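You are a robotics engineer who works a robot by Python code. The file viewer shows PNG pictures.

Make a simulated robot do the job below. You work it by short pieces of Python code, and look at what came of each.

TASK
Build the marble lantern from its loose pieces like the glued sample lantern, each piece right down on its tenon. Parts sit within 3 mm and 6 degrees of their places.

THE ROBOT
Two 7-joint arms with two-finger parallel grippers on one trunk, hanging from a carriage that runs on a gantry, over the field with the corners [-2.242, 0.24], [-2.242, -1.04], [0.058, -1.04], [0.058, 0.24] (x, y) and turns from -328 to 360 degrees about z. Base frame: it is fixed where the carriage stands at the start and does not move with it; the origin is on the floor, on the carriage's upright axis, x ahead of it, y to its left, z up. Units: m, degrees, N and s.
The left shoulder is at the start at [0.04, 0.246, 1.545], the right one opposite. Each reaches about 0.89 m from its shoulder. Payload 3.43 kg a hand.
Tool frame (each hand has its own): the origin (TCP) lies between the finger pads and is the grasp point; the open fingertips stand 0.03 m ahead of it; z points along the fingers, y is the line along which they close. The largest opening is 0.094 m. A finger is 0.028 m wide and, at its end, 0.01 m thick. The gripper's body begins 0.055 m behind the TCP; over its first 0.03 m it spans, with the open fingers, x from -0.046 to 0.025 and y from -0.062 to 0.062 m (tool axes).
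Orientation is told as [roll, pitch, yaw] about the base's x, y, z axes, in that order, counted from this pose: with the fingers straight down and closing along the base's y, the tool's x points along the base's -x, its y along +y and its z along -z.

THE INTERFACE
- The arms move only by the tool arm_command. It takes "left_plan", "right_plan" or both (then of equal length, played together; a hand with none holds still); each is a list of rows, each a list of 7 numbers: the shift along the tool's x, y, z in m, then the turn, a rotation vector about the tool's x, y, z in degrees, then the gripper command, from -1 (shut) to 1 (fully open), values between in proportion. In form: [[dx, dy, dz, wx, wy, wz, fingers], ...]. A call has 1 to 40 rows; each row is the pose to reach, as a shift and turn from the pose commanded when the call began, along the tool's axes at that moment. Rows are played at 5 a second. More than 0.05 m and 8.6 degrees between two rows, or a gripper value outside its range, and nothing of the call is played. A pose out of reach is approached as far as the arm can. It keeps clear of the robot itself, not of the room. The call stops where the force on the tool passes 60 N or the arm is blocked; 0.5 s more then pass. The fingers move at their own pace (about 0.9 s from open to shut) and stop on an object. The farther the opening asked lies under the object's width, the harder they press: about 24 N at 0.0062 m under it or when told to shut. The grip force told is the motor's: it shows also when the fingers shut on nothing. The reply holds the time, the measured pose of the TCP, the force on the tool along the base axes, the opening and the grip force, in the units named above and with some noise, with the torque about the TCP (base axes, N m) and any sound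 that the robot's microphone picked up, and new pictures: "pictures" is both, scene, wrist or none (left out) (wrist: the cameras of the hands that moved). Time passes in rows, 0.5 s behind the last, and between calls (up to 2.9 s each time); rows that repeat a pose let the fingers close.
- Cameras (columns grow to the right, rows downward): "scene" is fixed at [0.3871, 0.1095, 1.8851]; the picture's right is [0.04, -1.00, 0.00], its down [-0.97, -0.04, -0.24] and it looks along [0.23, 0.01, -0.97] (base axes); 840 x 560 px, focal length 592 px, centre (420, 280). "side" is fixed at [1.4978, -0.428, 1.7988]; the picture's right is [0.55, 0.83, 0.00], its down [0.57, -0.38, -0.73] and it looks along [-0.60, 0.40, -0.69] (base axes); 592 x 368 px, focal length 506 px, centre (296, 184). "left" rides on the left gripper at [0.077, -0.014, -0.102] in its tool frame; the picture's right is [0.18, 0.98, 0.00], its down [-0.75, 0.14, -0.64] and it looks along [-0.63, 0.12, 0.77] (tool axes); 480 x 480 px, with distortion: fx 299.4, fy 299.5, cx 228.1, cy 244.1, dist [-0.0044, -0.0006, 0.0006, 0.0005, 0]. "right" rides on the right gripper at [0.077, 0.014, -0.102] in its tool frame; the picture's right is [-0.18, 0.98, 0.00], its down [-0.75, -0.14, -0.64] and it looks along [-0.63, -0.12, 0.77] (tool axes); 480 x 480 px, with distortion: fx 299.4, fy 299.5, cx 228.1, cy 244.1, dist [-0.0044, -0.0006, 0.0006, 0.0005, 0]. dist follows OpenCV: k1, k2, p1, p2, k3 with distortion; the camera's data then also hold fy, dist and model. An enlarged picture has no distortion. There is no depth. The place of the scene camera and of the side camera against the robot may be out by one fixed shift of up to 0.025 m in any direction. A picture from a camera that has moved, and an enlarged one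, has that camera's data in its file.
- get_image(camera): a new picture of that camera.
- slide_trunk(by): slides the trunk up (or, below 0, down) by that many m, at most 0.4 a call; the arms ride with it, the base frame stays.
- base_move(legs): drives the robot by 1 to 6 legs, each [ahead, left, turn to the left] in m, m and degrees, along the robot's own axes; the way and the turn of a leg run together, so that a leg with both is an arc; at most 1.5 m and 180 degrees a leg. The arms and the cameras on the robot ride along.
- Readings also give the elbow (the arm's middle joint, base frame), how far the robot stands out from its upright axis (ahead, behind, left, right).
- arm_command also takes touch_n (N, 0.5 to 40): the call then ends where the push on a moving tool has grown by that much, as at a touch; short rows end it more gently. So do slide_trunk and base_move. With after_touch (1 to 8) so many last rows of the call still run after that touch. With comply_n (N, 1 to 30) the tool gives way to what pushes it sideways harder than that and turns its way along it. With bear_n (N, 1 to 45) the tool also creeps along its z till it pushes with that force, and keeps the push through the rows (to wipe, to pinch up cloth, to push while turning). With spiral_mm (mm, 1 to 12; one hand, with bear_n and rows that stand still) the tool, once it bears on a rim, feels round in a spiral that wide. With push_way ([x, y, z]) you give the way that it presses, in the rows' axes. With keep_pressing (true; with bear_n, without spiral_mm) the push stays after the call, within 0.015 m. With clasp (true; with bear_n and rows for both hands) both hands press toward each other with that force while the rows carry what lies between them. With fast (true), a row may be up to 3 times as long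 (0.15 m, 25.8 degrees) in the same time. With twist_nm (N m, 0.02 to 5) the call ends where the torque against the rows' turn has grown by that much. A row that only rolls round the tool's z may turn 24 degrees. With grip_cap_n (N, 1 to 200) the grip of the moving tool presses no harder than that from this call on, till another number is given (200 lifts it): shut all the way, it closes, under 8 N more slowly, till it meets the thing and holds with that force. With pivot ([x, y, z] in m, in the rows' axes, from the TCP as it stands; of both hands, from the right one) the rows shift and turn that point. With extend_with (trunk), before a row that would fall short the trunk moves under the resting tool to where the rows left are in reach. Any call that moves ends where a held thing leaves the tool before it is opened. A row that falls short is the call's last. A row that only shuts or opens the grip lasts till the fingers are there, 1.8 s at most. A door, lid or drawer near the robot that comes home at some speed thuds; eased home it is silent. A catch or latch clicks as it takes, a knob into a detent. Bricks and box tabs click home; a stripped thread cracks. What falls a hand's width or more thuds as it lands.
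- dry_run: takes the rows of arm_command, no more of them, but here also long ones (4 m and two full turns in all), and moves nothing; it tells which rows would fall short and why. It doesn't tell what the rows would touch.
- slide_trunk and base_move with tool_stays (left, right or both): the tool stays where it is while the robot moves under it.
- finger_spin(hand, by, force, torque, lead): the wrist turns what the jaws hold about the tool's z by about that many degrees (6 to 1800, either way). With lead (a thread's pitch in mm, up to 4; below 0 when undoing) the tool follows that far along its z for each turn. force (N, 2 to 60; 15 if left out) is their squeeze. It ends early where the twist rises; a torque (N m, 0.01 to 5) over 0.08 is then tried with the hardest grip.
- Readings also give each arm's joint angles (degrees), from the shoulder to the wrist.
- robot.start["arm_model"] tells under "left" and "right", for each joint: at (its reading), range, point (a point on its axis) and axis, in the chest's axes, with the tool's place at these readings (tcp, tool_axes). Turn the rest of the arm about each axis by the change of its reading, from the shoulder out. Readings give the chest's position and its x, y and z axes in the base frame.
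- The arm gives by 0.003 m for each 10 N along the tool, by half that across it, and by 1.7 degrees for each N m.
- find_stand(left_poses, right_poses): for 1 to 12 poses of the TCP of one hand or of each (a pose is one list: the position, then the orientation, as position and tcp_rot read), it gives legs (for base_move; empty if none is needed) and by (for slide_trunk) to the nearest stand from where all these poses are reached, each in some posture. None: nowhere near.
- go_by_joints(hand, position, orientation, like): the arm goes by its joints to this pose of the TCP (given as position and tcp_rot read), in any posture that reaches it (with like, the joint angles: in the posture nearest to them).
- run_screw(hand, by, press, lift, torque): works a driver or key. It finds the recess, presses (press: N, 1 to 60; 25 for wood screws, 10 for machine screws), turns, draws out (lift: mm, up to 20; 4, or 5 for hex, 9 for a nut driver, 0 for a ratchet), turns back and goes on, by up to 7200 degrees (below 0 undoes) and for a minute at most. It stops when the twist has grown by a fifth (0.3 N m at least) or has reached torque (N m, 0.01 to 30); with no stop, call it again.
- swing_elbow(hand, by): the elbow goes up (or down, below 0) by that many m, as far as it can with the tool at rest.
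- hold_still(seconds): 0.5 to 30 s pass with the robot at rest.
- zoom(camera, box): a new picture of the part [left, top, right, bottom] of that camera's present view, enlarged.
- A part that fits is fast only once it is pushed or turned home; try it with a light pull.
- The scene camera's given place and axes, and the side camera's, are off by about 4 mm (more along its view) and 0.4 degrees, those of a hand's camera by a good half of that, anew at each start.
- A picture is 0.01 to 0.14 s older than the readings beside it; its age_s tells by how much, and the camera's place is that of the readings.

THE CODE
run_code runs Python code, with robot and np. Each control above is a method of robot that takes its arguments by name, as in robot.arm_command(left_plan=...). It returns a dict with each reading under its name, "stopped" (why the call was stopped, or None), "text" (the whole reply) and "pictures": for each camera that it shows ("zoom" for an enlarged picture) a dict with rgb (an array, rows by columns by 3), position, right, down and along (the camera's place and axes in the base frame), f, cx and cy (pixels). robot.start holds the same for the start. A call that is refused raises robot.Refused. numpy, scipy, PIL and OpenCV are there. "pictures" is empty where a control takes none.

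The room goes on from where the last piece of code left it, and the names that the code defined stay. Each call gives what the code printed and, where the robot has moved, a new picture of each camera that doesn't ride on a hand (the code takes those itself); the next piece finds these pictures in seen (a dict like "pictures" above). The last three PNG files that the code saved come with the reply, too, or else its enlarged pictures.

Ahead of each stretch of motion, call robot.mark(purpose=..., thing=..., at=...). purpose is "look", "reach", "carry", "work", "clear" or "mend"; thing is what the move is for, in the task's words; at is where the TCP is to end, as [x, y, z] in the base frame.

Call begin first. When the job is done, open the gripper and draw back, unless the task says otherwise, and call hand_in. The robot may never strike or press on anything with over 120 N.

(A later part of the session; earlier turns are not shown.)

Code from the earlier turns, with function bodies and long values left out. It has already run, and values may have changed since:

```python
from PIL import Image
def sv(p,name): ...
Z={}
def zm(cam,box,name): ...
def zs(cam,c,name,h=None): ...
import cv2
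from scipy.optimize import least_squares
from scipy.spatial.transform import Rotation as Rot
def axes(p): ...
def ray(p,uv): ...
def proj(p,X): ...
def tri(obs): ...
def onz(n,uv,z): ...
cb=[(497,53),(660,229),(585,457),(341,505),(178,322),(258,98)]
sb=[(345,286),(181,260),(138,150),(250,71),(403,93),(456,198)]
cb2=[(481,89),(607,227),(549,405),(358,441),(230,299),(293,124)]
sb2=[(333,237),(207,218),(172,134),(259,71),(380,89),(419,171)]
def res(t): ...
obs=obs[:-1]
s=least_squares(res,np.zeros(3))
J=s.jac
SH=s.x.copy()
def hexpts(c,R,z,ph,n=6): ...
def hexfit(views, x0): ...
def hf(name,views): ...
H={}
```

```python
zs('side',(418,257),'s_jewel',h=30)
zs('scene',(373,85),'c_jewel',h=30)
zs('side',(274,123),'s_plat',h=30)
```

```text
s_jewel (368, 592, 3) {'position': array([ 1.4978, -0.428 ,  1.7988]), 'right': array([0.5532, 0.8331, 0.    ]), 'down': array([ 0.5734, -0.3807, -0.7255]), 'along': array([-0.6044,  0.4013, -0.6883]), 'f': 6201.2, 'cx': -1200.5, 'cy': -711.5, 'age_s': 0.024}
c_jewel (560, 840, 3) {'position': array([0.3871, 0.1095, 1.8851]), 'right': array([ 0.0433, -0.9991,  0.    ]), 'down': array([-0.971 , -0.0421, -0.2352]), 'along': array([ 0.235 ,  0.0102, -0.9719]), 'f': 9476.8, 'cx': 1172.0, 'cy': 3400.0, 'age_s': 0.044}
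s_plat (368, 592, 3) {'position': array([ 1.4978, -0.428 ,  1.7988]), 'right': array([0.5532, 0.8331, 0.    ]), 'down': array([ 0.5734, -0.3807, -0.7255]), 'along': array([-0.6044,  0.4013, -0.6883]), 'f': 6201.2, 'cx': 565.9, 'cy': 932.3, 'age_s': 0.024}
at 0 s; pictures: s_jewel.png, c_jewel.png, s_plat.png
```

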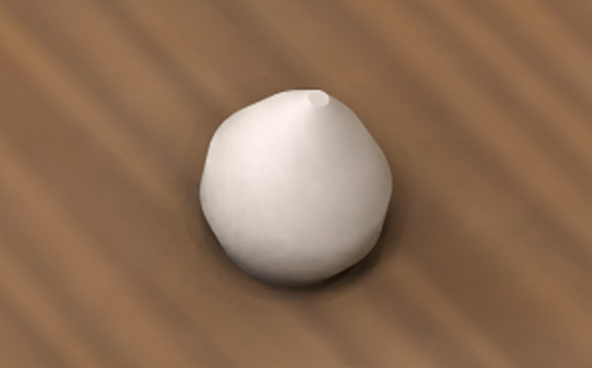

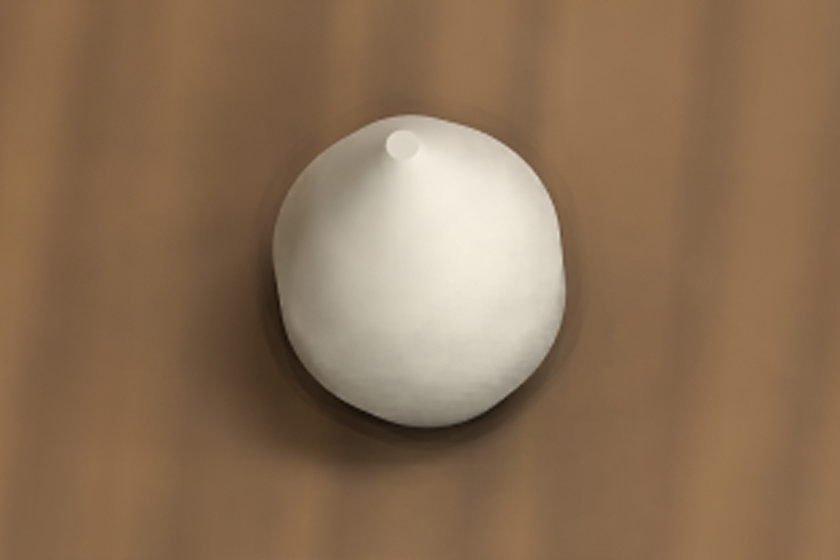

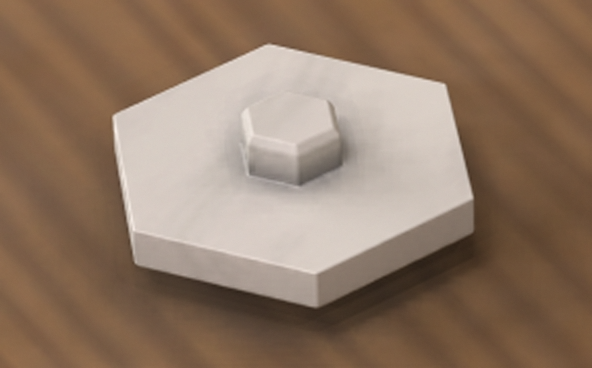

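```python
lib=r'''
from scipy.ndimage import map_coordinates, gaussian_filter
# a solid = list of frusta (n, r0,z0, r1,z1, flags); n=6 hex (r = corner radius), n=0 round
def _ring(n,r,z,ph=0.):
    a=ph+np.arange(n)*2*np.pi/n; return np.c_[r*np.cos(a),r*np.sin(a),np.full(n,z)]
def _planes(fr):
    n,r0,z0,r1,z1=fr[:5]; n=n or 36
    a=(np.arange(n)+.5)*2*np.pi/n; k=np.cos(np.pi/n)
    sl=(r0-r1)*k/(z1-z0)
    N=np.c_[np.cos(a),np.sin(a),np.full(n,sl)]; d=np.full(n,r0*k+sl*z0)
    nn=np.linalg.norm(N,axis=1); N/=nn[:,None]; d=d/nn
    return np.r_[N,[[0,0,1.],[0,0,-1.]]],np.r_[d,z1,-z0]
def occluded(frs,X,o,eps=2e-4):
    D=o-X; hit=np.zeros(len(X),bool)
    for fr in frs:
        N,d=_planes(fr); num=(d-eps)-X@N.T; den=D@N.T
        with np.errstate(divide='ignore',invalid='ignore'): t=num/den
        lo=np.where(den<0,t,-np.inf).max(1); hi=np.where(den>0,t,np.inf).min(1)
        hit|=(np.maximum(lo,0)<np.minimum(hi,1))
    return hit
def samples(frs,o,step=0.002):
    """list of (frustum index, radial factor, angle, height fraction) + tangents"""
    S=[]
    for i,fr in enumerate(frs):
        n,r0,z0,r1,z1=fr[:5]; fl=fr[5] if len(fr)>5 else 'btv'
        for key,r,h in (('b',r0,0.),('t',r1,1.)):
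            if key not in fl: continue
            if n:
                V=_ring(n,1,0)[:,:2]; m=max(3,int(r/step))
                for k in range(n):
                    e=V[(k+1)%n]-V[k]
                    for u in np.linspace(.15,.85,m): S.append((i,*(V[k]+u*e),h,*e,0.))
            else:
                for a in np.linspace(0,2*np.pi,max(24,int(6*r/step)),endpoint=False): S.append((i,np.cos(a),np.sin(a),h,-np.sin(a),np.cos(a),0.))
        if 'v' in fl:
            m=max(2,int((z1-z0)/step))
            if n: angs=np.arange(n)*2*np.pi/n
            else:
                sl=(r0-r1)/(z1-z0); q=(r0+sl*z0-sl*o[2])/np.hypot(*o[:2])
                if abs(q)>=1: continue
                angs=np.arctan2(o[1],o[0])+np.array([1,-1])*np.arccos(q)
            for a in angs:
                for h in np.linspace(.2,.8,m): S.append((i,np.cos(a),np.sin(a),h,(r1-r0)*np.cos(a),(r1-r0)*np.sin(a),z1-z0))
    S=np.array(S); X=spts(frs,S)
    return S[~occluded(frs,X,o)]
def spts(frs,S):
    F=np.array([f[:5] for f in frs],float)[S[:,0].astype(int)]; h=S[:,3]
    r=F[:,1]*(1-h)+F[:,3]*h; return np.c_[r*S[:,1],r*S[:,2],F[:,2]*(1-h)+F[:,4]*h]
def prep(p,sig=0.8):
    if '_g' not in p: p['_g']=np.stack([gaussian_filter(p['rgb'][...,k].astype(float),sig) for k in range(3)])
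    return p['_g']
def match(p,cam,frs,R,t,w,mask=None,step=0.002,thr=2.0):
    o=R.T@(np.array(cam['position'])-t); S=samples(frs,o,step)
    X=spts(frs,S)@R.T+t; T=S[:,4:7]@R.T; T/=np.linalg.norm(T,axis=1)[:,None]
    q=proj(cam,X); d=proj(cam,X+1e-4*T)-q; d/=np.linalg.norm(d,axis=1)[:,None]; n=np.c_[-d[:,1],d[:,0]]
    G=prep(p); h,wd=G.shape[1:]
    ok=(q[:,0]>w+2)&(q[:,0]<wd-w-2)&(q[:,1]>w+2)&(q[:,1]<h-w-2)
    if mask is not None:
        ok&=mask[np.clip(q[:,1].astype(int),0,h-1),np.clip(q[:,0].astype(int),0,wd-1)]
    S,q,n,d=S[ok],q[ok],n[ok],d[ok]
    if len(S)==0: return S,q,n
    ss=np.arange(-w-1,w+1.01,.5); prof=0
    for u in (-2,0,2):
        P=q[:,None]+ss[None,:,None]*n[:,None]+u*d[:,None]-0.5
        prof=prof+np.stack([map_coordinates(G[k],[P[...,1],P[...,0]],order=1,mode='nearest') for k in range(3)],-1)/3
    g=np.linalg.norm(prof[:,2:]-prof[:,:-2],axis=2); s2=ss[1:-1]
    k=np.argmax((g*np.exp(-.5*(s2/(w*1.0))**2))[:,1:-1],1)+1; i=np.arange(len(k))
    a,b,c=g[i,k-1],g[i,k],g[i,k+1]; good=(b>thr)&(b>=a)&(b>=c)
    off=s2[k]+.25*(a-c)/np.minimum(a-2*b+c,-1e-9)
    return S[good],(q+off[:,None]*n)[good],n[good]
def Rz(a): return Rot.from_euler('z',a,degrees=True).as_matrix()
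def overlay(p,cam,items,name=None,sc=1):
    im=cv2.resize(p['rgb'],None,fx=sc,fy=sc,interpolation=cv2.INTER_CUBIC).copy()
    for frs,R,t in items:
        o=R.T@(np.array(cam['position'])-t); S=samples(frs,o,0.001)
        for u,v in proj(cam,spts(frs,S)@R.T+t)*sc:
            if 0<=u<im.shape[1] and 0<=v<im.shape[0]: im[int(v),int(u)]=(255,0,0)
    if name: Image.fromarray(im).save(name)
    return im
'''
exec(lib)
D0=dict(b1r=.075,b1h=.016,b2r=.058,b2h=.014,bT=.0197,th=.012,ch=.002,
 lr=.040,ltr=.0275,lh=.028,lT=.0175,sr=.0235,sh=.08,sT=.0155,pr=.05,ph=.024,pe=.009,pT=.0142,
 xr=.033,xh=.051,xT=.012,rr=.066,re=.006,rtr=.020,rh=.034,rT=.0105,cr=.02,chh=.02,cT=.0087)
def ten(r,z,D): return [(6,r,z,r,z+D['th']-D['ch'],'bv'),(6,r,z+D['th']-D['ch'],r-D['ch'],z+D['th'],'t')]
def model(name,D,tenon=True):
    if name=='base': h=D['b1h']+D['b2h']; f=[(6,D['b1r'],0,D['b1r'],D['b1h']),(6,D['b2r'],D['b1h'],D['b2r'],h)]; T=D['bT']
    if name=='lotus': h=D['lh']; f=[(0,D['lr']-.002,0,D['lr']-.002,.01,''),(0,D['lr']-.002,.01,D['ltr'],h,'t')]; T=D['lT']
    if name=='shaft': h=D['sh']; f=[(0,D['sr'],0,D['sr'],h,'bt')]; T=D['sT']
    if name=='plat': h=D['ph']; f=[(6,.03,0,D['pr'],h-D['pe'],''),(6,D['pr'],h-D['pe'],D['pr'],h)]; T=D['pT']
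    if name=='box': h=D['xh']; f=[(6,D['xr'],0,D['xr'],h)]; T=D['xT']
    if name=='roof': h=D['rh']; f=[(6,D['rr'],0,D['rr'],D['re']),(6,D['rr'],D['re'],.04,.015,''),(6,.04,.015,D['rtr'],h,'t')]; T=D['rT']
    if name=='collar': h=D['chh']; f=[(0,D['cr'],0,D['cr'],h,'')]; T=D['cT']
    return (f+ten(T,h,D)) if tenon else (f,h)
def stack(D,names=('base','lotus','shaft','plat','box','roof'),top=False):
    out=[];z=0
    for n in names:
        f,h=model(n,D,False)
        if top and n==names[-1]: f=model(n,D)
        out+=[(a[0],a[1],a[2]+z,a[3],a[4]+z)+tuple(a[5:]) for a in f]; z+=h
    return out
P0={'base':[.6647,.1167,43.8],'lotus':[1.0228,-.0084,29.1],'shaft':[.8492,.2534,22.3],'box':[.8121,.1371,21.0],'plat':[.3882,.2228,35.6],'roof':[.3477,.0056,41.9],'collar':[.8908,.0555,35.6],'sample':[.9462,.3873,0.2]}
VW={'base':['c_base','s_base'],'lotus':['c_lotus','s_lotus'],'shaft':['c_shaftbox','s_shaftbox'],'box':['c_shaftbox','s_shaftbox'],'plat':['c_plat','s_roofplat'],'roof':['c_roof','s_roofplat'],'collar':['c_collarjewel','s_collarjewel'],'sample':['c_sample','c_samplelow','s_samplelow','s_samplemid']}
def mod(n,D): return stack(D) if n=='sample' else model(n,D)
for v in ['s_samplelow','s_samplemid','c_sample']:
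    overlay(Z[v],Z[v],[(mod('sample',D0),Rz(.2),np.array([.9462,.3873,.830]))],'o_'+v+'.png',sc=2 if v[0]=='s' else 1)
```

```text
at 0 s; pictures: o_s_samplelow.png, o_s_samplemid.png, o_c_sample.png
```

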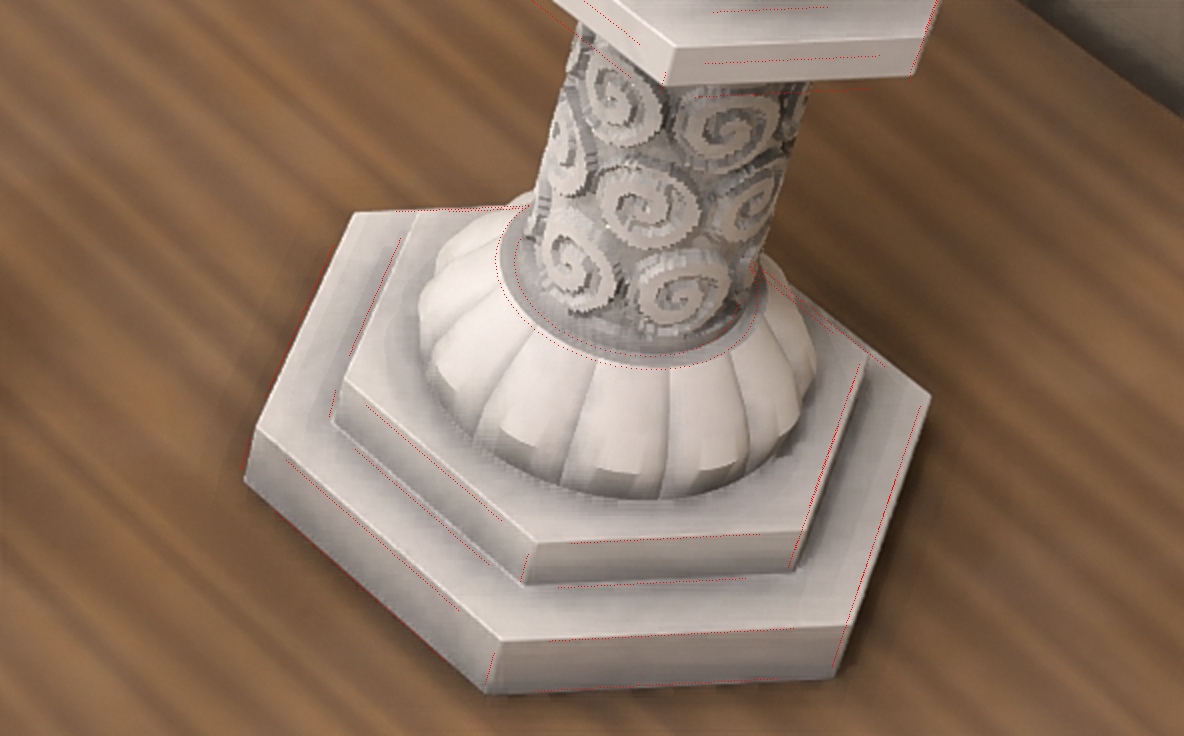

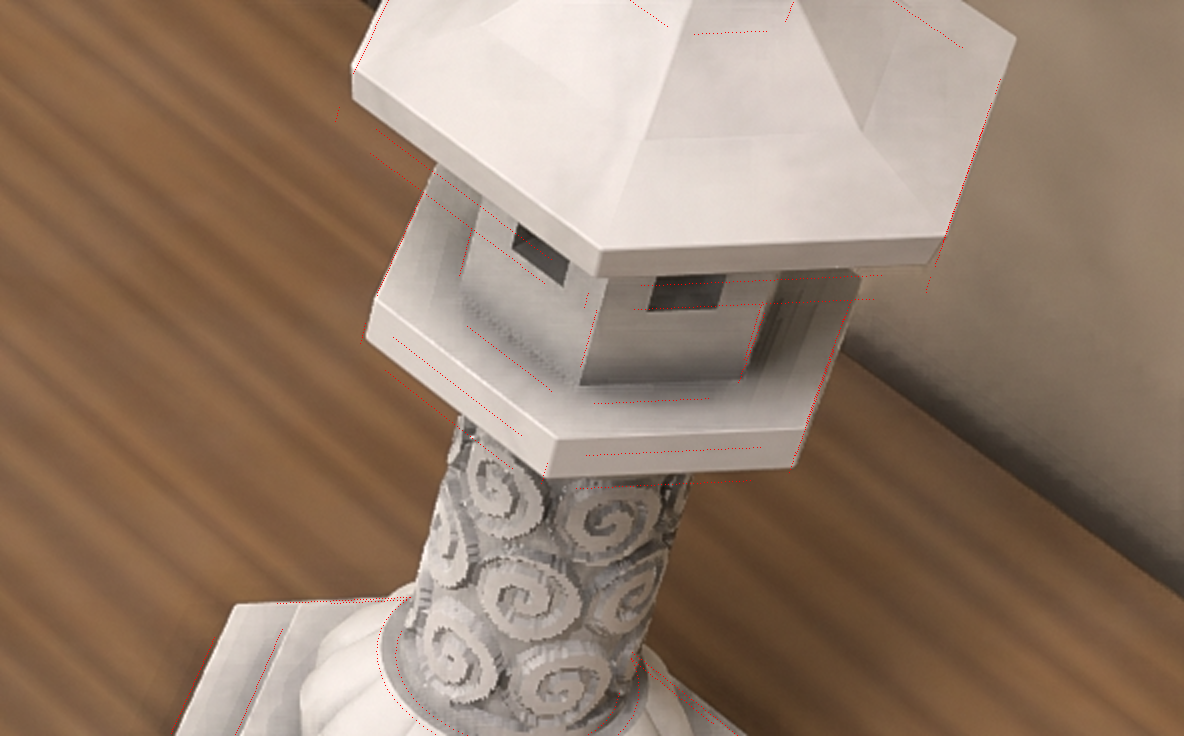

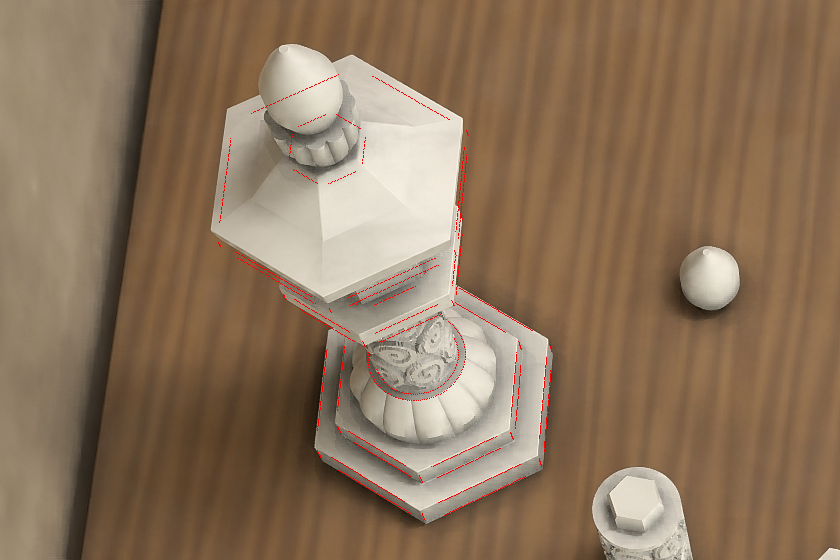

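```python
D=dict(D0); D.update(ph=.028,rh=.040,re=.007,xh=.052,sh=.081,rT=.0105,chh=.02)
dk=list(D); pk=list(P0)
def camof(n): return {'c':'scene','s':'side','l':'left','r':'right'}[n[0]]
def corr(p,x,sh=np.zeros(3)):
    # x: translation and rotation (deg) in the camera's own axes
    M=axes(p); M2=(M.T@Rot.from_rotvec(np.radians(x[3:6])).as_matrix()).T
    q={k:v for k,v in p.items() if k not in('rgb','_g')}
    q.update(position=np.array(p['position'])+M.T@x[:3]+sh,right=M2[0],down=M2[1],along=M2[2]); return q
cams=['scene','side','left','right']
def unpack(x):
    i=0; Dd=dict(zip(dk,x[:len(dk)])); i=len(dk)
    Pp={k:x[i+3*j:i+3*j+3] for j,k in enumerate(pk)}; i+=3*len(pk)
    C={k:x[i+6*j:i+6*j+6] for j,k in enumerate(cams)}; i+=24
    return Dd,Pp,C,x[i:i+3],x[i+3]
def cam_(n,C,sh): c=camof(n); return corr(Z[n],C[c],sh if c in('scene','side') else np.zeros(3))
x=np.r_[[D[k] for k in dk],np.concatenate([np.array(P0[k])+[SH[0],SH[1],0] for k in pk]),np.zeros(24),SH,.830+SH[2]]
xs=np.r_[np.full(len(dk),1e-3),np.tile([1e-3,1e-3,.5],len(pk)),np.tile([1e-3]*3+[.1]*3,4),[1e-3]*4]
x00=x.copy()
# manual points first: (view, piece, ring fn, uv)
man=[]
def addm(n,piece,fn,pts):
    for uv in pts: man.append((n,piece,fn,np.array(uv,float)))
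f_b1=lambda D:(D['b1r'],D['b1h']); f_b0=lambda D:(D['b1r'],0); f_b2=lambda D:(D['b2r'],D['b1h']+D['b2h'])
addm('c_base','base',f_b1,cb);addm('s_base','base',f_b1,sb);addm('c_base','base',f_b2,cb2);addm('s_base','base',f_b2,sb2)
addm('s_base','base',f_b0,[(345,312),(182,286),(455,221)])
addm('r_base','base',f_b1,[(260,143),(156,366),(276,472)]);addm('r_base','base',f_b2,[(315,189),(224,365),(316,450)]);addm('r_base','base',f_b0,[(235,128),(137,345)])
addm('l_base','base',f_b1,[(103,66)]);addm('l_base','base',f_b2,[(72,138)]);addm('l_base','base',f_b0,[(133,43)])
f_x=lambda D:(D['xr'],D['xh']); f_x0=lambda D:(D['xr'],0)
addm('c_shaftbox','box',f_x,[(672,266),(706,362),(634,438),(528,419),(494,321),(565,247)]);addm('s_shaftbox','box',f_x,[(165,239),(100,207),(104,150),(172,128),(238,159),(236,217)])
addm('c_shaftbox','box',f_x0,[(633,499),(531,480),(702,426)]);addm('s_shaftbox','box',f_x0,[(161,322),(96,289),(230,298)])
addm('r_box','box',f_x,[(331,209),(461,207),(469,290)]);addm('r_box','box',f_x0,[(231,101),(348,99)])
f_p=lambda D:(D['pr'],D['ph'])
addm('c_plat','plat',f_p,[(331,128),(507,120),(598,269),(516,432),(339,442),(247,289)]);addm('s_roofplat','plat',f_p,[(467,58),(545,75),(557,126),(489,159),(408,141),(399,90)])
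f_r=lambda D:(D['rr'],D['re'])
addm('c_roof','roof',f_r,[(266,96),(491,59),(641,240),(568,468),(339,508),(188,319)]);addm('s_roofplat','roof',f_r,[(98,156),(205,173),(223,243),(131,297),(18,278),(5,206)])
addm('s_roofplat','roof',lambda D:(D['rr'],0),[(131,307),(19,288)])
zb=lambda D:D['b1h']+D['b2h']+D['lh']+D['sh']
addm('c_sample','sample',lambda D:(D['rr'],zb(D)+D['ph']+D['xh']+D['re']),[(351,55),(462,118),(452,241),(326,297),(211,230),(227,109)])
addm('s_samplemid','sample',lambda D:(D['rr'],zb(D)+D['ph']+D['xh']+D['re']),[(176,32),(300,123),(473,118),(508,19)])
addm('s_samplemid','sample',lambda D:(D['rr'],zb(D)+D['ph']+D['xh']),[(176,49),(299,139),(465,132)])
addm('s_samplemid','sample',lambda D:(D['pr'],zb(D)+D['ph']),[(188,150),(277,219),(403,214)])
addm('s_samplelow','sample',f_b1,[(177,106),(129,213),(250,319),(424,312),(466,198)]);addm('s_samplelow','sample',f_b0,[(122,240),(244,347),(417,338)])
addm('c_samplelow','sample',f_b1,[(211,402),(409,524),(619,424),(635,208)]);addm('c_samplelow','sample',f_b0,[(413,543),(625,444)])
for nm,hk,tk,vs in [('lotus','lh','lT',{'c_lotus':[(408,182),(459,185),(481,224),(456,261),(406,259),(383,219)],'s_lotus':[(301,104),(338,121),(343,156),(308,176),(270,160),(265,124)]}),
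 ('shaft','sh','sT',{'c_shaftbox':[(198,116),(244,123),(259,162),(226,195),(181,188),(166,148)],'s_shaftbox':[(446,38),(474,50),(476,71),(448,81),(420,69),(418,48)]}),
 ('box','xh','xT',{'c_shaftbox':[(589,296),(622,301),(633,332),(610,356),(577,350),(566,320)],'s_shaftbox':[(172,146),(192,156),(191,174),(169,181),(149,171),(150,153)]}),
 ('plat','ph','pT',{'c_plat':[(397,238),(440,236),(461,275),(441,317),(398,319),(376,280)],'s_roofplat':[(474,80),(493,84),(496,96),(480,104),(461,100),(458,88)]}),
 ('roof','rh','rT',{'c_roof':[(412,257),(442,252),(461,279),(450,312),(420,317),(401,290)],'s_roofplat':[(103,160),(118,163),(120,173),(108,180),(93,177),(91,167)]}),
 ('collar','chh','cT',{'c_collar':[(407,169),(467,167),(503,212),(477,258),(416,260),(383,216)],'s_collarjewel':[(66,138),(77,142),(79,153),(69,159),(58,154),(56,144)]})]:
    for v,pts in vs.items(): addm(v,nm,(lambda D,hk=hk,tk=tk:(D[tk]-D['ch'],D[hk]+D['th'])),pts)
def prior(x):
    Dd,Pp,C,sh,zt=unpack(x)
    sg={'scene':[.003,.003,.005,.25,.25,.25],'side':[.003,.003,.005,.25,.25,.25],'left':[.0017]*3+[.2]*3,'right':[.0017]*3+[.2]*3}
    return np.r_[(x[:len(dk)]-x00[:len(dk)])/.004,np.concatenate([C[k]/sg[k] for k in cams]),sh/.02]
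def rman(x):
    Dd,Pp,C,sh,zt=unpack(x); cc={}; out=[]
    for n,pc,fn,uv in man:
        if n not in cc: cc[n]=cam_(n,C,sh)
        r,z=fn(Dd); d=proj(cc[n],hexpts(Pp[pc][:2],r,z+zt,Pp[pc][2]))-uv
        out.append(d[np.argmin((d**2).sum(1))]/(2.5 if n=='c_collar' else 1))
    return np.r_[np.concatenate(out),prior(x)]
s=least_squares(rman,x,x_scale=xs,loss='soft_l1');x=s.x
Dd,Pp,C,sh,zt=unpack(x)
print({k:round(v*1000,1) for k,v in Dd.items()});print(Pp);print(C);print(sh,zt,np.sqrt(np.mean(s.fun**2)))
```

```text
{'b1r': np.float64(74.8), 'b1h': np.float64(17.1), 'b2r': np.float64(57.8), 'b2h': np.float64(14.0), 'bT': np.float64(19.7), 'th': np.float64(11.2), 'ch': np.float64(1.9), 'lr': np.float64(40.0), 'ltr': np.float64(27.5), 'lh': np.float64(28.9), 'lT': np.float64(17.5), 'sr': np.float64(23.5), 'sh': np.float64(80.7), 'sT': np.float64(15.5), 'pr': np.float64(49.8), 'ph': np.float64(26.0), 'pe': np.float64(9.0), 'pT': np.float64(14.1), 'xr': np.float64(33.0), 'xh': np.float64(52.1), 'xT': np.float64(12.1), 'rr': np.float64(65.6), 're': np.float64(8.6), 'rtr': np.float64(20.0), 'rh': np.float64(35.6), 'rT': np.float64(10.7), 'cr': np.float64(20.0), 'chh': np.float64(21.7), 'cT': np.float64(8.6)}
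{'base': array([ 0.669 ,  0.1191, 43.826 ]), 'lotus': array([ 1.026 , -0.0054, 29.1487]), 'shaft': array([ 0.8526,  0.2553, 22.3043]), 'box': array([ 0.8158,  0.1395, 20.9238]), 'plat': array([ 0.3944,  0.2245, 35.5694]), 'roof': array([ 0.3541,  0.0087, 41.8212]), 'collar': array([ 0.8945,  0.0587, 34.8401]), 'sample': array([0.9494, 0.3889, 0.0569])}
{'scene': array([ 0.0004,  0.0003, -0.0004,  0.0577,  0.0982, -0.008 ]), 'side': array([ 0.0007, -0.0001, -0.0005,  0.1756, -0.2012,  0.052 ]), 'left': array([-0.0003,  0.0007,  0.0006, -0.0896,  0.0024, -0.081 ]), 'right': array([-0.0001, -0.0009, -0.0006,  0.0375, -0.452 , -0.0836])}
[0.0055 0.0051 0.0131] 0.8483015390223702 0.9886861219557178
at 0 s; pictures: none, as the robot has not moved
```

```python
VW['base']+=['r_base','l_base']; VW['box']+=['r_box']
def polymask(shape,poly):
    m=np.ones(shape[:2],np.uint8); cv2.fillPoly(m,[np.array(poly,np.int32)],0); return m.astype(bool)
MK={'l_base':polymask((480,480),[(60,480),(240,270),(270,230),(330,225),(410,120),(480,120),(480,480)]),'r_box':polymask((480,480),[(0,0),(30,0),(180,160),(320,335),(380,345),(480,470),(0,480)])}
def jointfit(x,ws):
    for w in ws:
        Dd,Pp,C,sh,zt=unpack(x); M=[]
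        for pc,vs in VW.items():
            for v in vs:
                S,q,n=match(Z[v],cam_(v,C,sh),mod(pc,Dd),Rz(Pp[pc][2]),np.r_[Pp[pc][:2],zt],w,MK.get(v))
                M.append((pc,v,S,q,n))
        def r(x,wt=None):
            Dd,Pp,C,sh,zt=unpack(x); out=[]
            for pc,v,S,q,n in M:
                X=spts(mod(pc,Dd),S)@Rz(Pp[pc][2]).T+np.r_[Pp[pc][:2],zt]
                out.append(((proj(cam_(v,C,sh),X)-q)*n).sum(1))
            e=np.concatenate(out)
            return e if wt is None else np.r_[e*wt,prior(x)]
        for it in range(3):
            e=r(x); wt=1/np.sqrt(1+(e/1.0)**2)**1.5/1.5
            x=least_squares(r,x,x_scale=xs,args=(wt,),max_nfev=4).x
        print(w,len(e),np.median(abs(e)))
    return x
x=jointfit(x,[5,3,3])
Dd,Pp,C,sh,zt=unpack(x)
print({k:float(round(v*1000,1)) for k,v in Dd.items()});print(Pp);print(C);print(sh,zt)
def ov(v,sc=1): return overlay(Z[v],cam_(v,C,sh),[(mod(pc,Dd),Rz(Pp[pc][2]),np.r_[Pp[pc][:2],zt]) for pc in VW if v in VW[pc]],sc=sc)
Image.fromarray(np.vstack([np.hstack([ov('s_base'),ov('s_lotus')]),np.hstack([ov('s_shaftbox'),ov('s_roofplat')]),np.hstack([ov('s_collarjewel'),ov('s_samplemid')])])).save('o1.png')
Image.fromarray(np.vstack([np.hstack([ov('c_roof'),ov('c_lotus')]),np.hstack([ov('c_shaftbox'),ov('c_collarjewel')])])).save('o2.png')
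Image.fromarray(np.hstack([ov('l_base'),ov('r_base'),ov('r_box')])).save('o3.png')
```

```text
5 7869 0.23463337532384784
3 7696 0.1919752711477612
3 7735 0.18423356752801978
{'b1r': 75.0, 'b1h': 17.6, 'b2r': 58.0, 'b2h': 14.0, 'bT': 19.4, 'th': 11.9, 'ch': 1.7, 'lr': 40.0, 'ltr': 28.0, 'lh': 28.4, 'lT': 17.5, 'sr': 24.0, 'sh': 80.3, 'sT': 15.5, 'pr': 50.0, 'ph': 26.8, 'pe': 10.8, 'pT': 13.8, 'xr': 33.1, 'xh': 52.1, 'xT': 12.0, 'rr': 65.9, 're': 8.8, 'rtr': 20.0, 'rh': 35.9, 'rT': 9.9, 'cr': 20.0, 'chh': 21.0, 'cT': 8.3}
{'base': array([ 0.668 ,  0.1197, 43.8832]), 'lotus': array([ 1.0252, -0.0048, 29.0737]), 'shaft': array([ 0.8517,  0.2564, 21.1585]), 'box': array([ 0.8148,  0.1404, 21.051 ]), 'plat': array([ 0.3926,  0.2251, 35.5775]), 'roof': array([ 0.3522,  0.0091, 41.8799]), 'collar': array([ 0.8938,  0.0596, 36.7005]), 'sample': array([0.9487, 0.3901, 0.0581])}
{'scene': array([ 0.0002, -0.0001, -0.0009, -0.0657,  0.0505, -0.0419]), 'side': array([ 0.0003, -0.0001,  0.0002,  0.1864, -0.1849,  0.0218]), 'left': array([-0.0001,  0.0008,  0.0002, -0.0542,  0.0052, -0.1136]), 'right': array([-0.0002, -0.0009, -0.0001,  0.1132, -0.2516, -0.0432])}
[0.0059 0.0048 0.016 ] 0.8493543743698465
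at 0 s; pictures: o1.png, o2.png, o3.png
```

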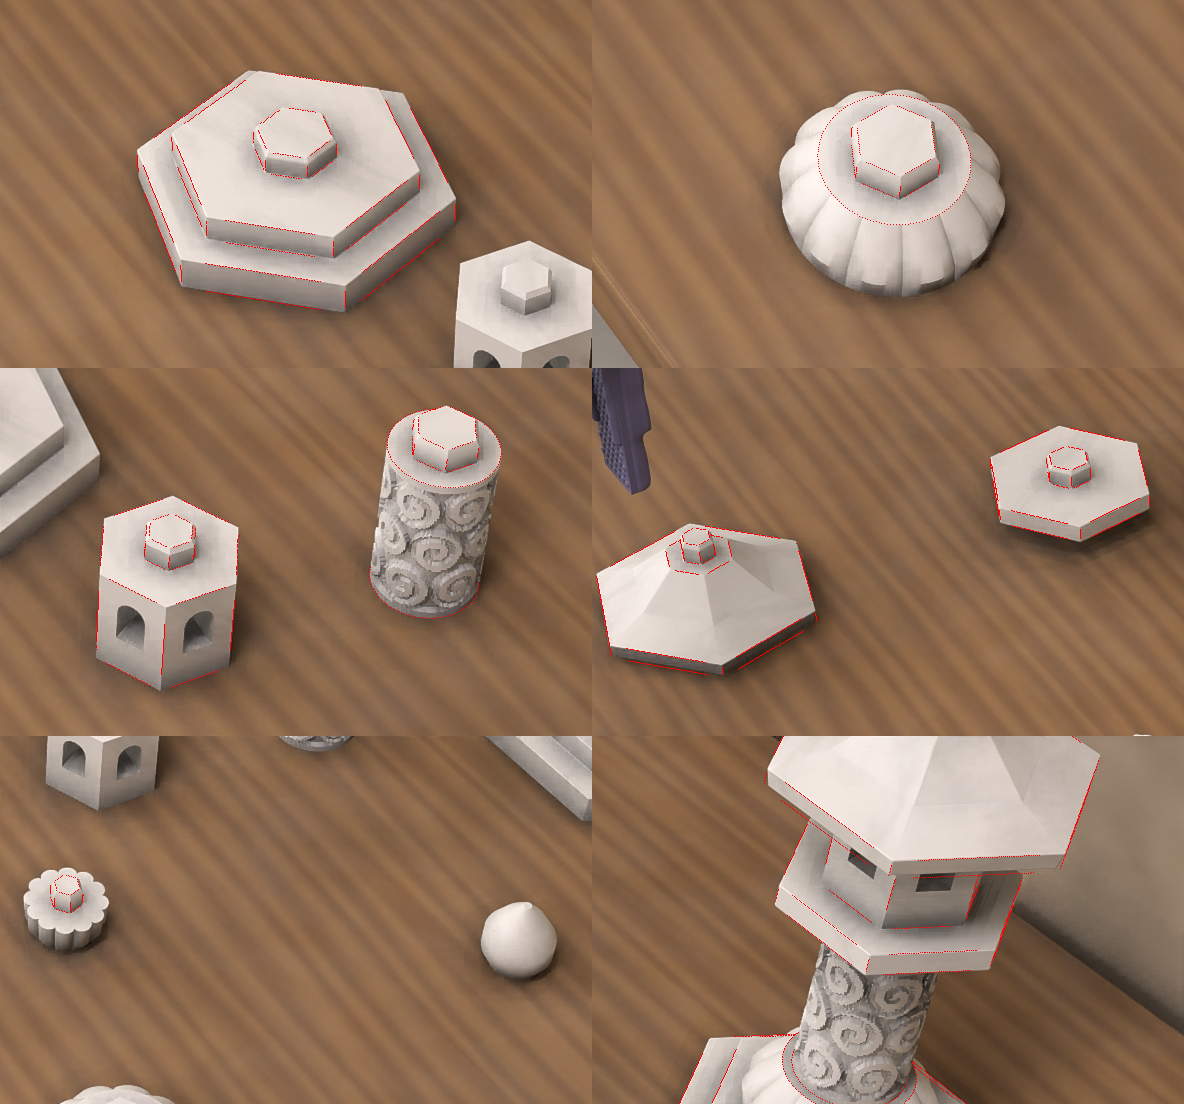

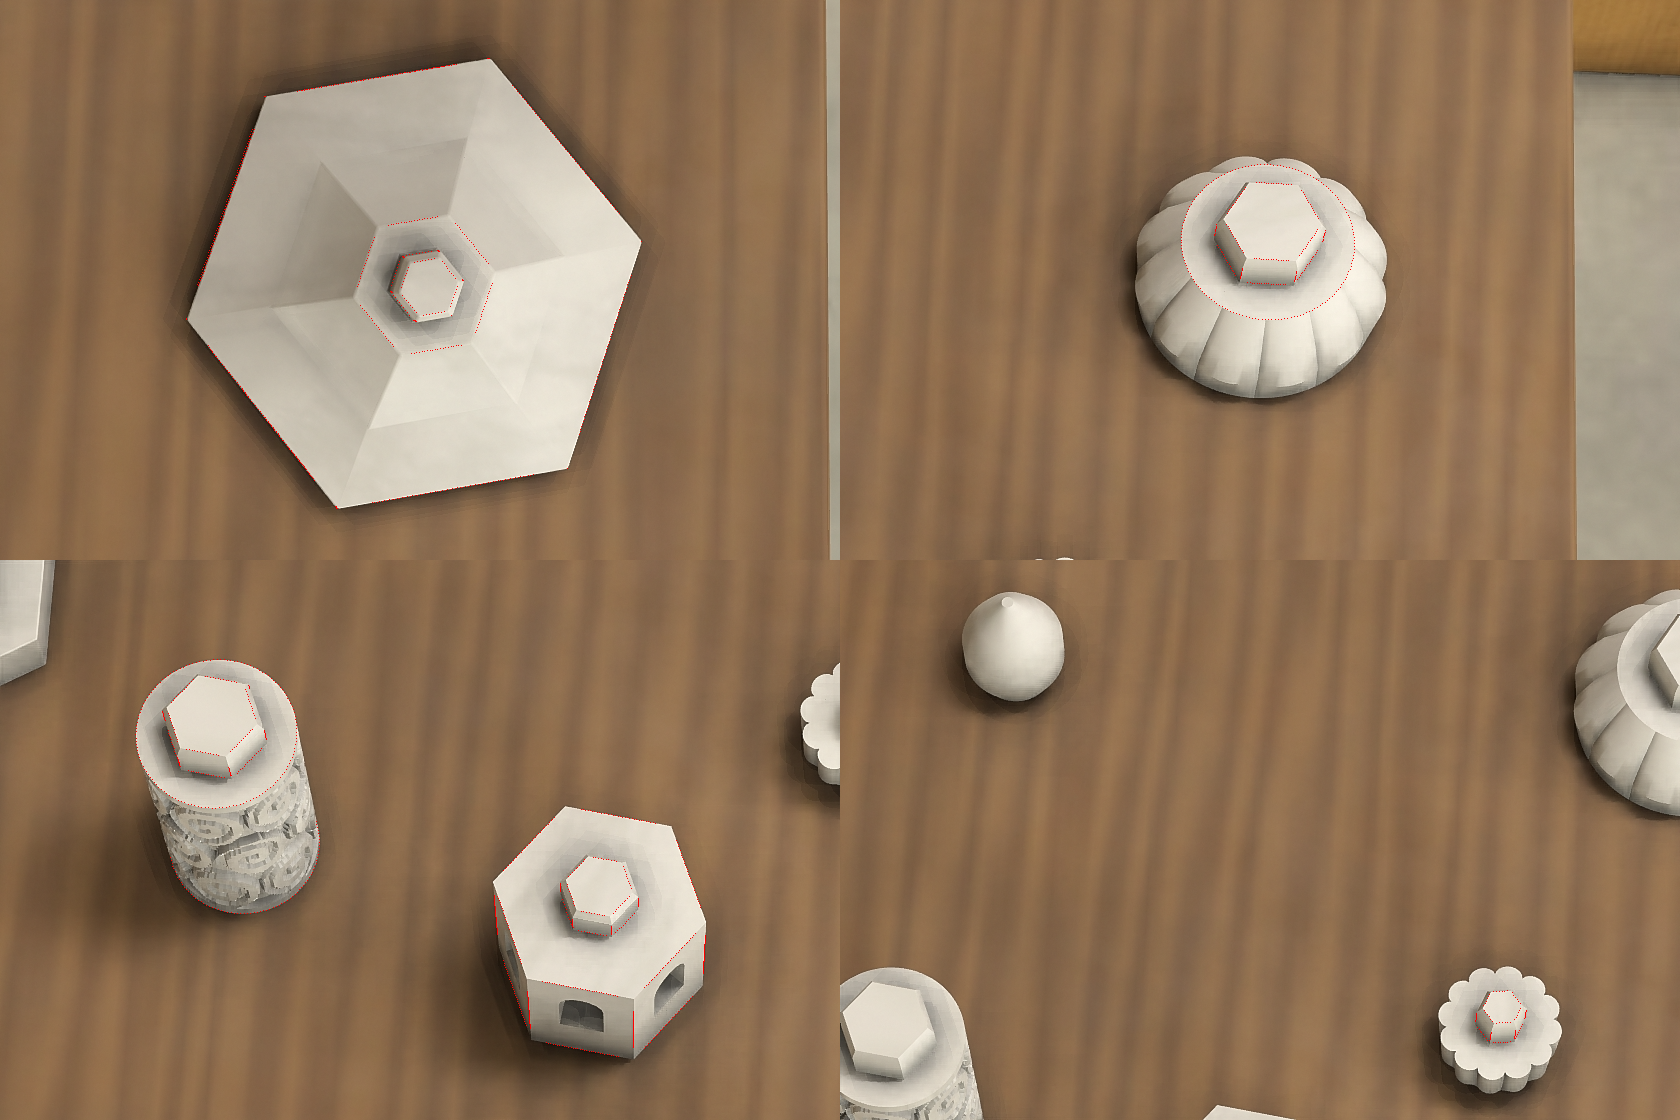

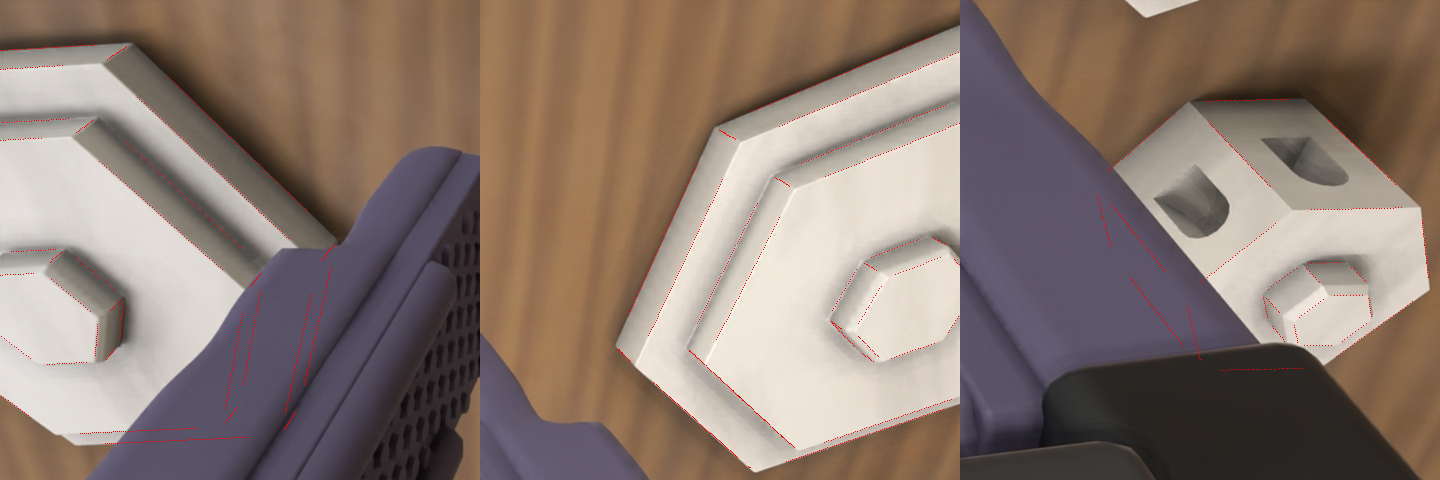

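```python
xcal=x.copy()
zm('side',[120,70,220,145],'s_rfing')
zm('side',[295,35,375,100],'s_lfing')
zm('right',[290,130,480,320],'r_fing')
for h in ['left','right']:
    X=np.array(robot.start[h+'_position'])
    v='s_rfing' if h=='right' else 's_lfing'
    print(h,proj(cam_(v,C,sh),[X+[0,.047,-.03],X+[0,-.047,-.03],X+[0,.047,0],X+[0,-.047,0]]))
```

```text
s_rfing (368, 592, 3) {'position': array([ 1.4978, -0.428 ,  1.7988]), 'right': array([0.5532, 0.8331, 0.    ]), 'down': array([ 0.5734, -0.3807, -0.7255]), 'along': array([-0.6044,  0.4013, -0.6883]), 'f': 2480.5, 'cx': 914.2, 'cy': 559.4, 'age_s': 0.024}
s_lfing (368, 592, 3) {'position': array([ 1.4978, -0.428 ,  1.7988]), 'right': array([0.5532, 0.8331, 0.    ]), 'down': array([ 0.5734, -0.3807, -0.7255]), 'along': array([-0.6044,  0.4013, -0.6883]), 'f': 2862.1, 'cx': 75.2, 'cy': 843.6, 'age_s': 0.024}
r_fing (480, 480, 3) {'position': array([ 0.4798, -0.1319,  1.2365]), 'right': array([0.1837, 0.983 , 0.0018]), 'down': array([ 0.7539, -0.1421,  0.6414]), 'along': array([ 0.6307, -0.1165, -0.7672]), 'f': 753.4, 'cx': -155.9, 'cy': 288.6, 'age_s': 0.014}
left [[351.4786 243.1304]
 [198.9287 299.8524]
 [355.3311 190.4342]
 [200.6156 246.5678]]
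right [[394.5517 253.7831]
 [209.3251 320.4611]
 [385.275  202.2389]
 [196.3833 268.4188]]
at 0 s; pictures: s_rfing.png, s_lfing.png, r_fing.png
```

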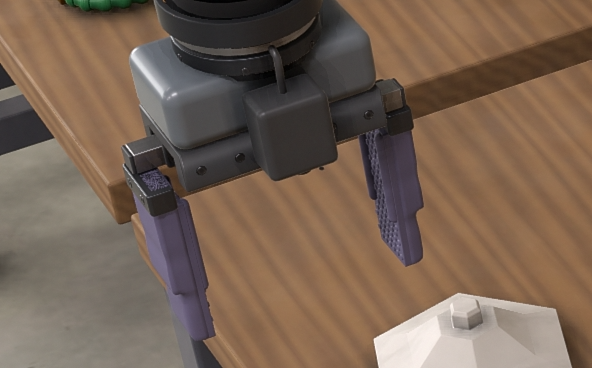

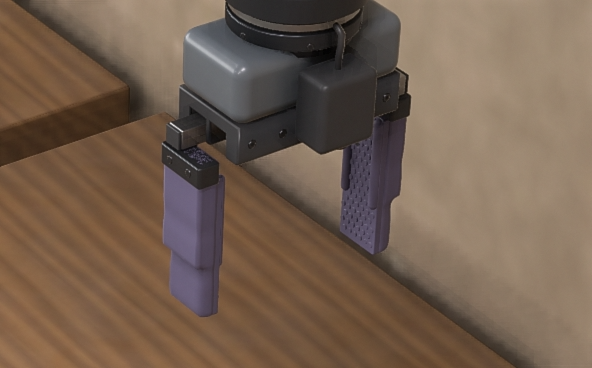

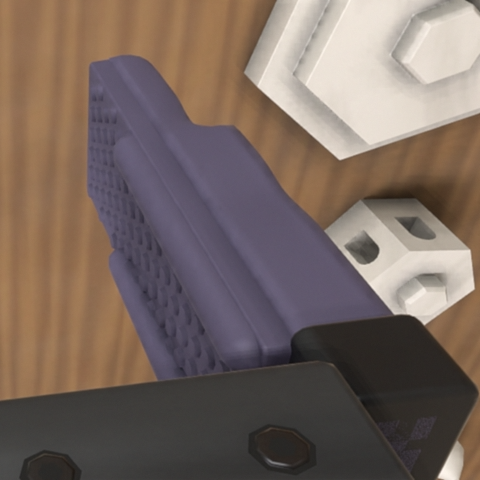

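```python
AM=robot.start['arm_model']
def rod(a,t):
    K=np.array([[0,-a[2],a[1]],[a[2],0,-a[0]],[-a[1],a[0],0]]); return np.eye(3)+np.sin(t)*K+(1-np.cos(t))*K@K
_A={h:dict(at=np.array(m['at']),pt=np.array(m['point']),ax=np.array(m['axis'])/np.linalg.norm(m['axis'],axis=1)[:,None],tcp=np.array(m['tcp']),R=np.array(m['tool_axes']).T,rng=np.array(m['range'])) for h,m in AM.items()}
def fk(h,q,stand=None):
    m=_A[h]; R=np.eye(3); t=np.zeros(3); pts=[];axs=[]
    if stand is not None: R=Rz(stand[2]); t=np.array([stand[0],stand[1],stand[3]])
    for i in range(7):
        pts.append(R@m['pt'][i]+t); axs.append(R@m['ax'][i])
        Q=rod(m['ax'][i],np.radians(q[i]-m['at'][i])); t=t+R@(m['pt'][i]-Q@m['pt'][i]); R=R@Q
    return R@m['tcp']+t,R@m['R'],np.array(pts),np.array(axs)
R0=np.diag([-1.,1,-1])
def rpy2R(r): return Rot.from_euler('xyz',r,degrees=True).as_matrix()@R0
def R2rpy(R): return Rot.from_matrix(R@R0.T).as_euler('xyz',degrees=True)
def toolR(yaw,tilt=0): return rpy2R([0,-tilt,yaw])   # fingers lean toward the yaw direction
print(toolR(0,25)[:,2])
for pos,rot in [([1.025,-.005,.91],[0,0,0]),([1.02,-.005,.91],[0,-20,-31]),([1.025,.234,.89],[0,-30,0])]:
    print(robot.find_stand(left_poses=[pos+rot])['text'])
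r=robot.dry_run(left_plan=[[-.1,-.1,.0,0,0,10,1]]);print(r)
for c in ['scene']:
    p=corr(robot.start['pictures'][c],C[c],sh)
    print([onz(p,uv,zt) for uv in [(205,0),(125,559),(547,0),(550,559)]])
p=corr(robot.start['pictures']['side'],C['side'],sh)
print([onz(p,uv,zt) for uv in [(305,63),(135,115),(591,255),(325,367),(185,57)]])
print('jewel',tri([(cam_('c_jewel',C,sh),(402,145)),(cam_('s_jewel',C,sh),(318,99))]))
print('sample tip',tri([(cam_('c_sample',C,sh),(284,49)),(cam_('s_sampletop',C,sh),(356,24))]))
```

```text
[ 0.4226  0.     -0.9063]
legs: None
by: None
legs: [[0.058, 0.0, 0.0], [0.0, 0.0, -90.0]]
by: -0.4
legs: [[0.058, 0.075, 0.0], [0.0, 0.0, -60.0]]
by: -0.5
{'stopped': None, 'text': 'every row is in reach', 'every row is in reach': '', 'pictures': {}}
[array([1.22  , 0.593 , 0.8494]), array([0.1544, 0.5871, 0.8494]), array([ 1.2515, -0.1117,  0.8494]), array([ 0.1848, -0.1098,  0.8494])]
[array([0.1173, 0.5309, 0.8494]), array([ 0.0837, -0.1164,  0.8494]), array([1.2519, 0.5961, 0.8494]), array([ 1.128 , -0.1074,  0.8494]), array([-0.1727,  0.1766,  0.8494])]
jewel (array([1.0326, 0.2332, 0.8902]), [0.0001685439155238464, 0.00016854391552377629])
sample tip (array([0.9488, 0.3902, 1.1665]), [5.2589101535745544e-05, 5.2589101535895266e-05])
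at 0 s; pictures: scene, side
```

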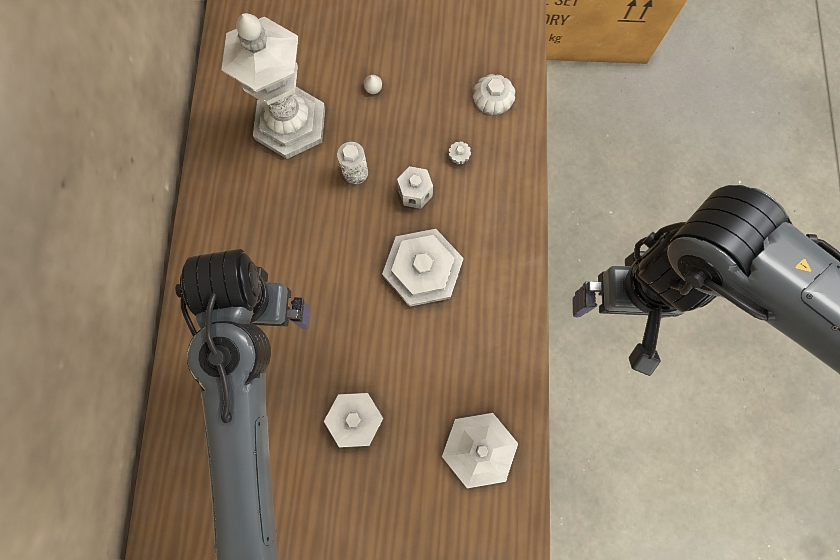

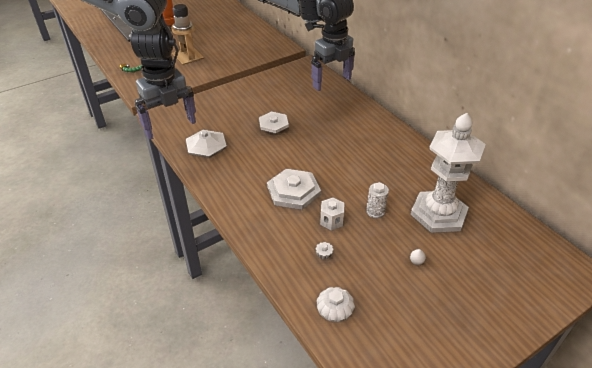

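```python
zm('side',[80,0,260,112],'s_back')
zm('side',[210,0,390,112],'s_back2')
p=corr(robot.start['pictures']['side'],C['side'],sh)
for X in [[0,0,1.545],[0,0,1.4],[0,0,1.3],[0,0,1.2],[0,0,1.1],[.179,.275,1.236],[.04,.246,1.545]]: print(X,proj(p,X))
for z in [.88,.90,.92,.95]:
    print(z,[onz(p,uv,z) for uv in [(305,52),(135,108),(187,57),(130,68)]])
```

```text
s_back (368, 592, 3) {'position': array([ 1.4978, -0.428 ,  1.7988]), 'right': array([0.5532, 0.8331, 0.    ]), 'down': array([ 0.5734, -0.3807, -0.7255]), 'along': array([-0.6044,  0.4013, -0.6883]), 'f': 1661.0, 'cx': 710.0, 'cy': 604.6, 'age_s': 0.024}
s_back2 (368, 592, 3) {'position': array([ 1.4978, -0.428 ,  1.7988]), 'right': array([0.5532, 0.8331, 0.    ]), 'down': array([ 0.5734, -0.3807, -0.7255]), 'along': array([-0.6044,  0.4013, -0.6883]), 'f': 1661.0, 'cx': 282.9, 'cy': 604.6, 'age_s': 0.024}
[0, 0, 1.545] [[ 106.4032 -144.0611]]
[0, 0, 1.4] [[120.3213 -81.2158]]
[0, 0, 1.3] [[128.7972 -42.9444]]
[0, 0, 1.2] [[136.5005  -8.1612]]
[0, 0, 1.1] [[143.5323  23.5899]]
[0.179, 0.275, 1.236] [[245.8882 -20.9009]]
[0.04, 0.246, 1.545] [[ 202.4391 -152.5381]]
0.88 [array([0.095 , 0.5457, 0.88  ]), array([ 0.0919, -0.1124,  0.88  ]), array([-0.1154,  0.1637,  0.88  ]), array([-0.1565, -0.0385,  0.88  ])]
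0.9 [array([0.1252, 0.525 , 0.9   ]), array([ 0.1221, -0.119 ,  0.9   ]), array([-0.0807,  0.1512,  0.9   ]), array([-0.121 , -0.0467,  0.9   ])]
0.92 [array([0.1553, 0.5043, 0.92  ]), array([ 0.1523, -0.1256,  0.92  ]), array([-0.0461,  0.1386,  0.92  ]), array([-0.0855, -0.055 ,  0.92  ])]
0.95 [array([0.2005, 0.4732, 0.95  ]), array([ 0.1976, -0.1356,  0.95  ]), array([0.0059, 0.1198, 0.95  ]), array([-0.0322, -0.0673,  0.95  ])]
at 0 s; pictures: s_back.png, s_back2.png
```

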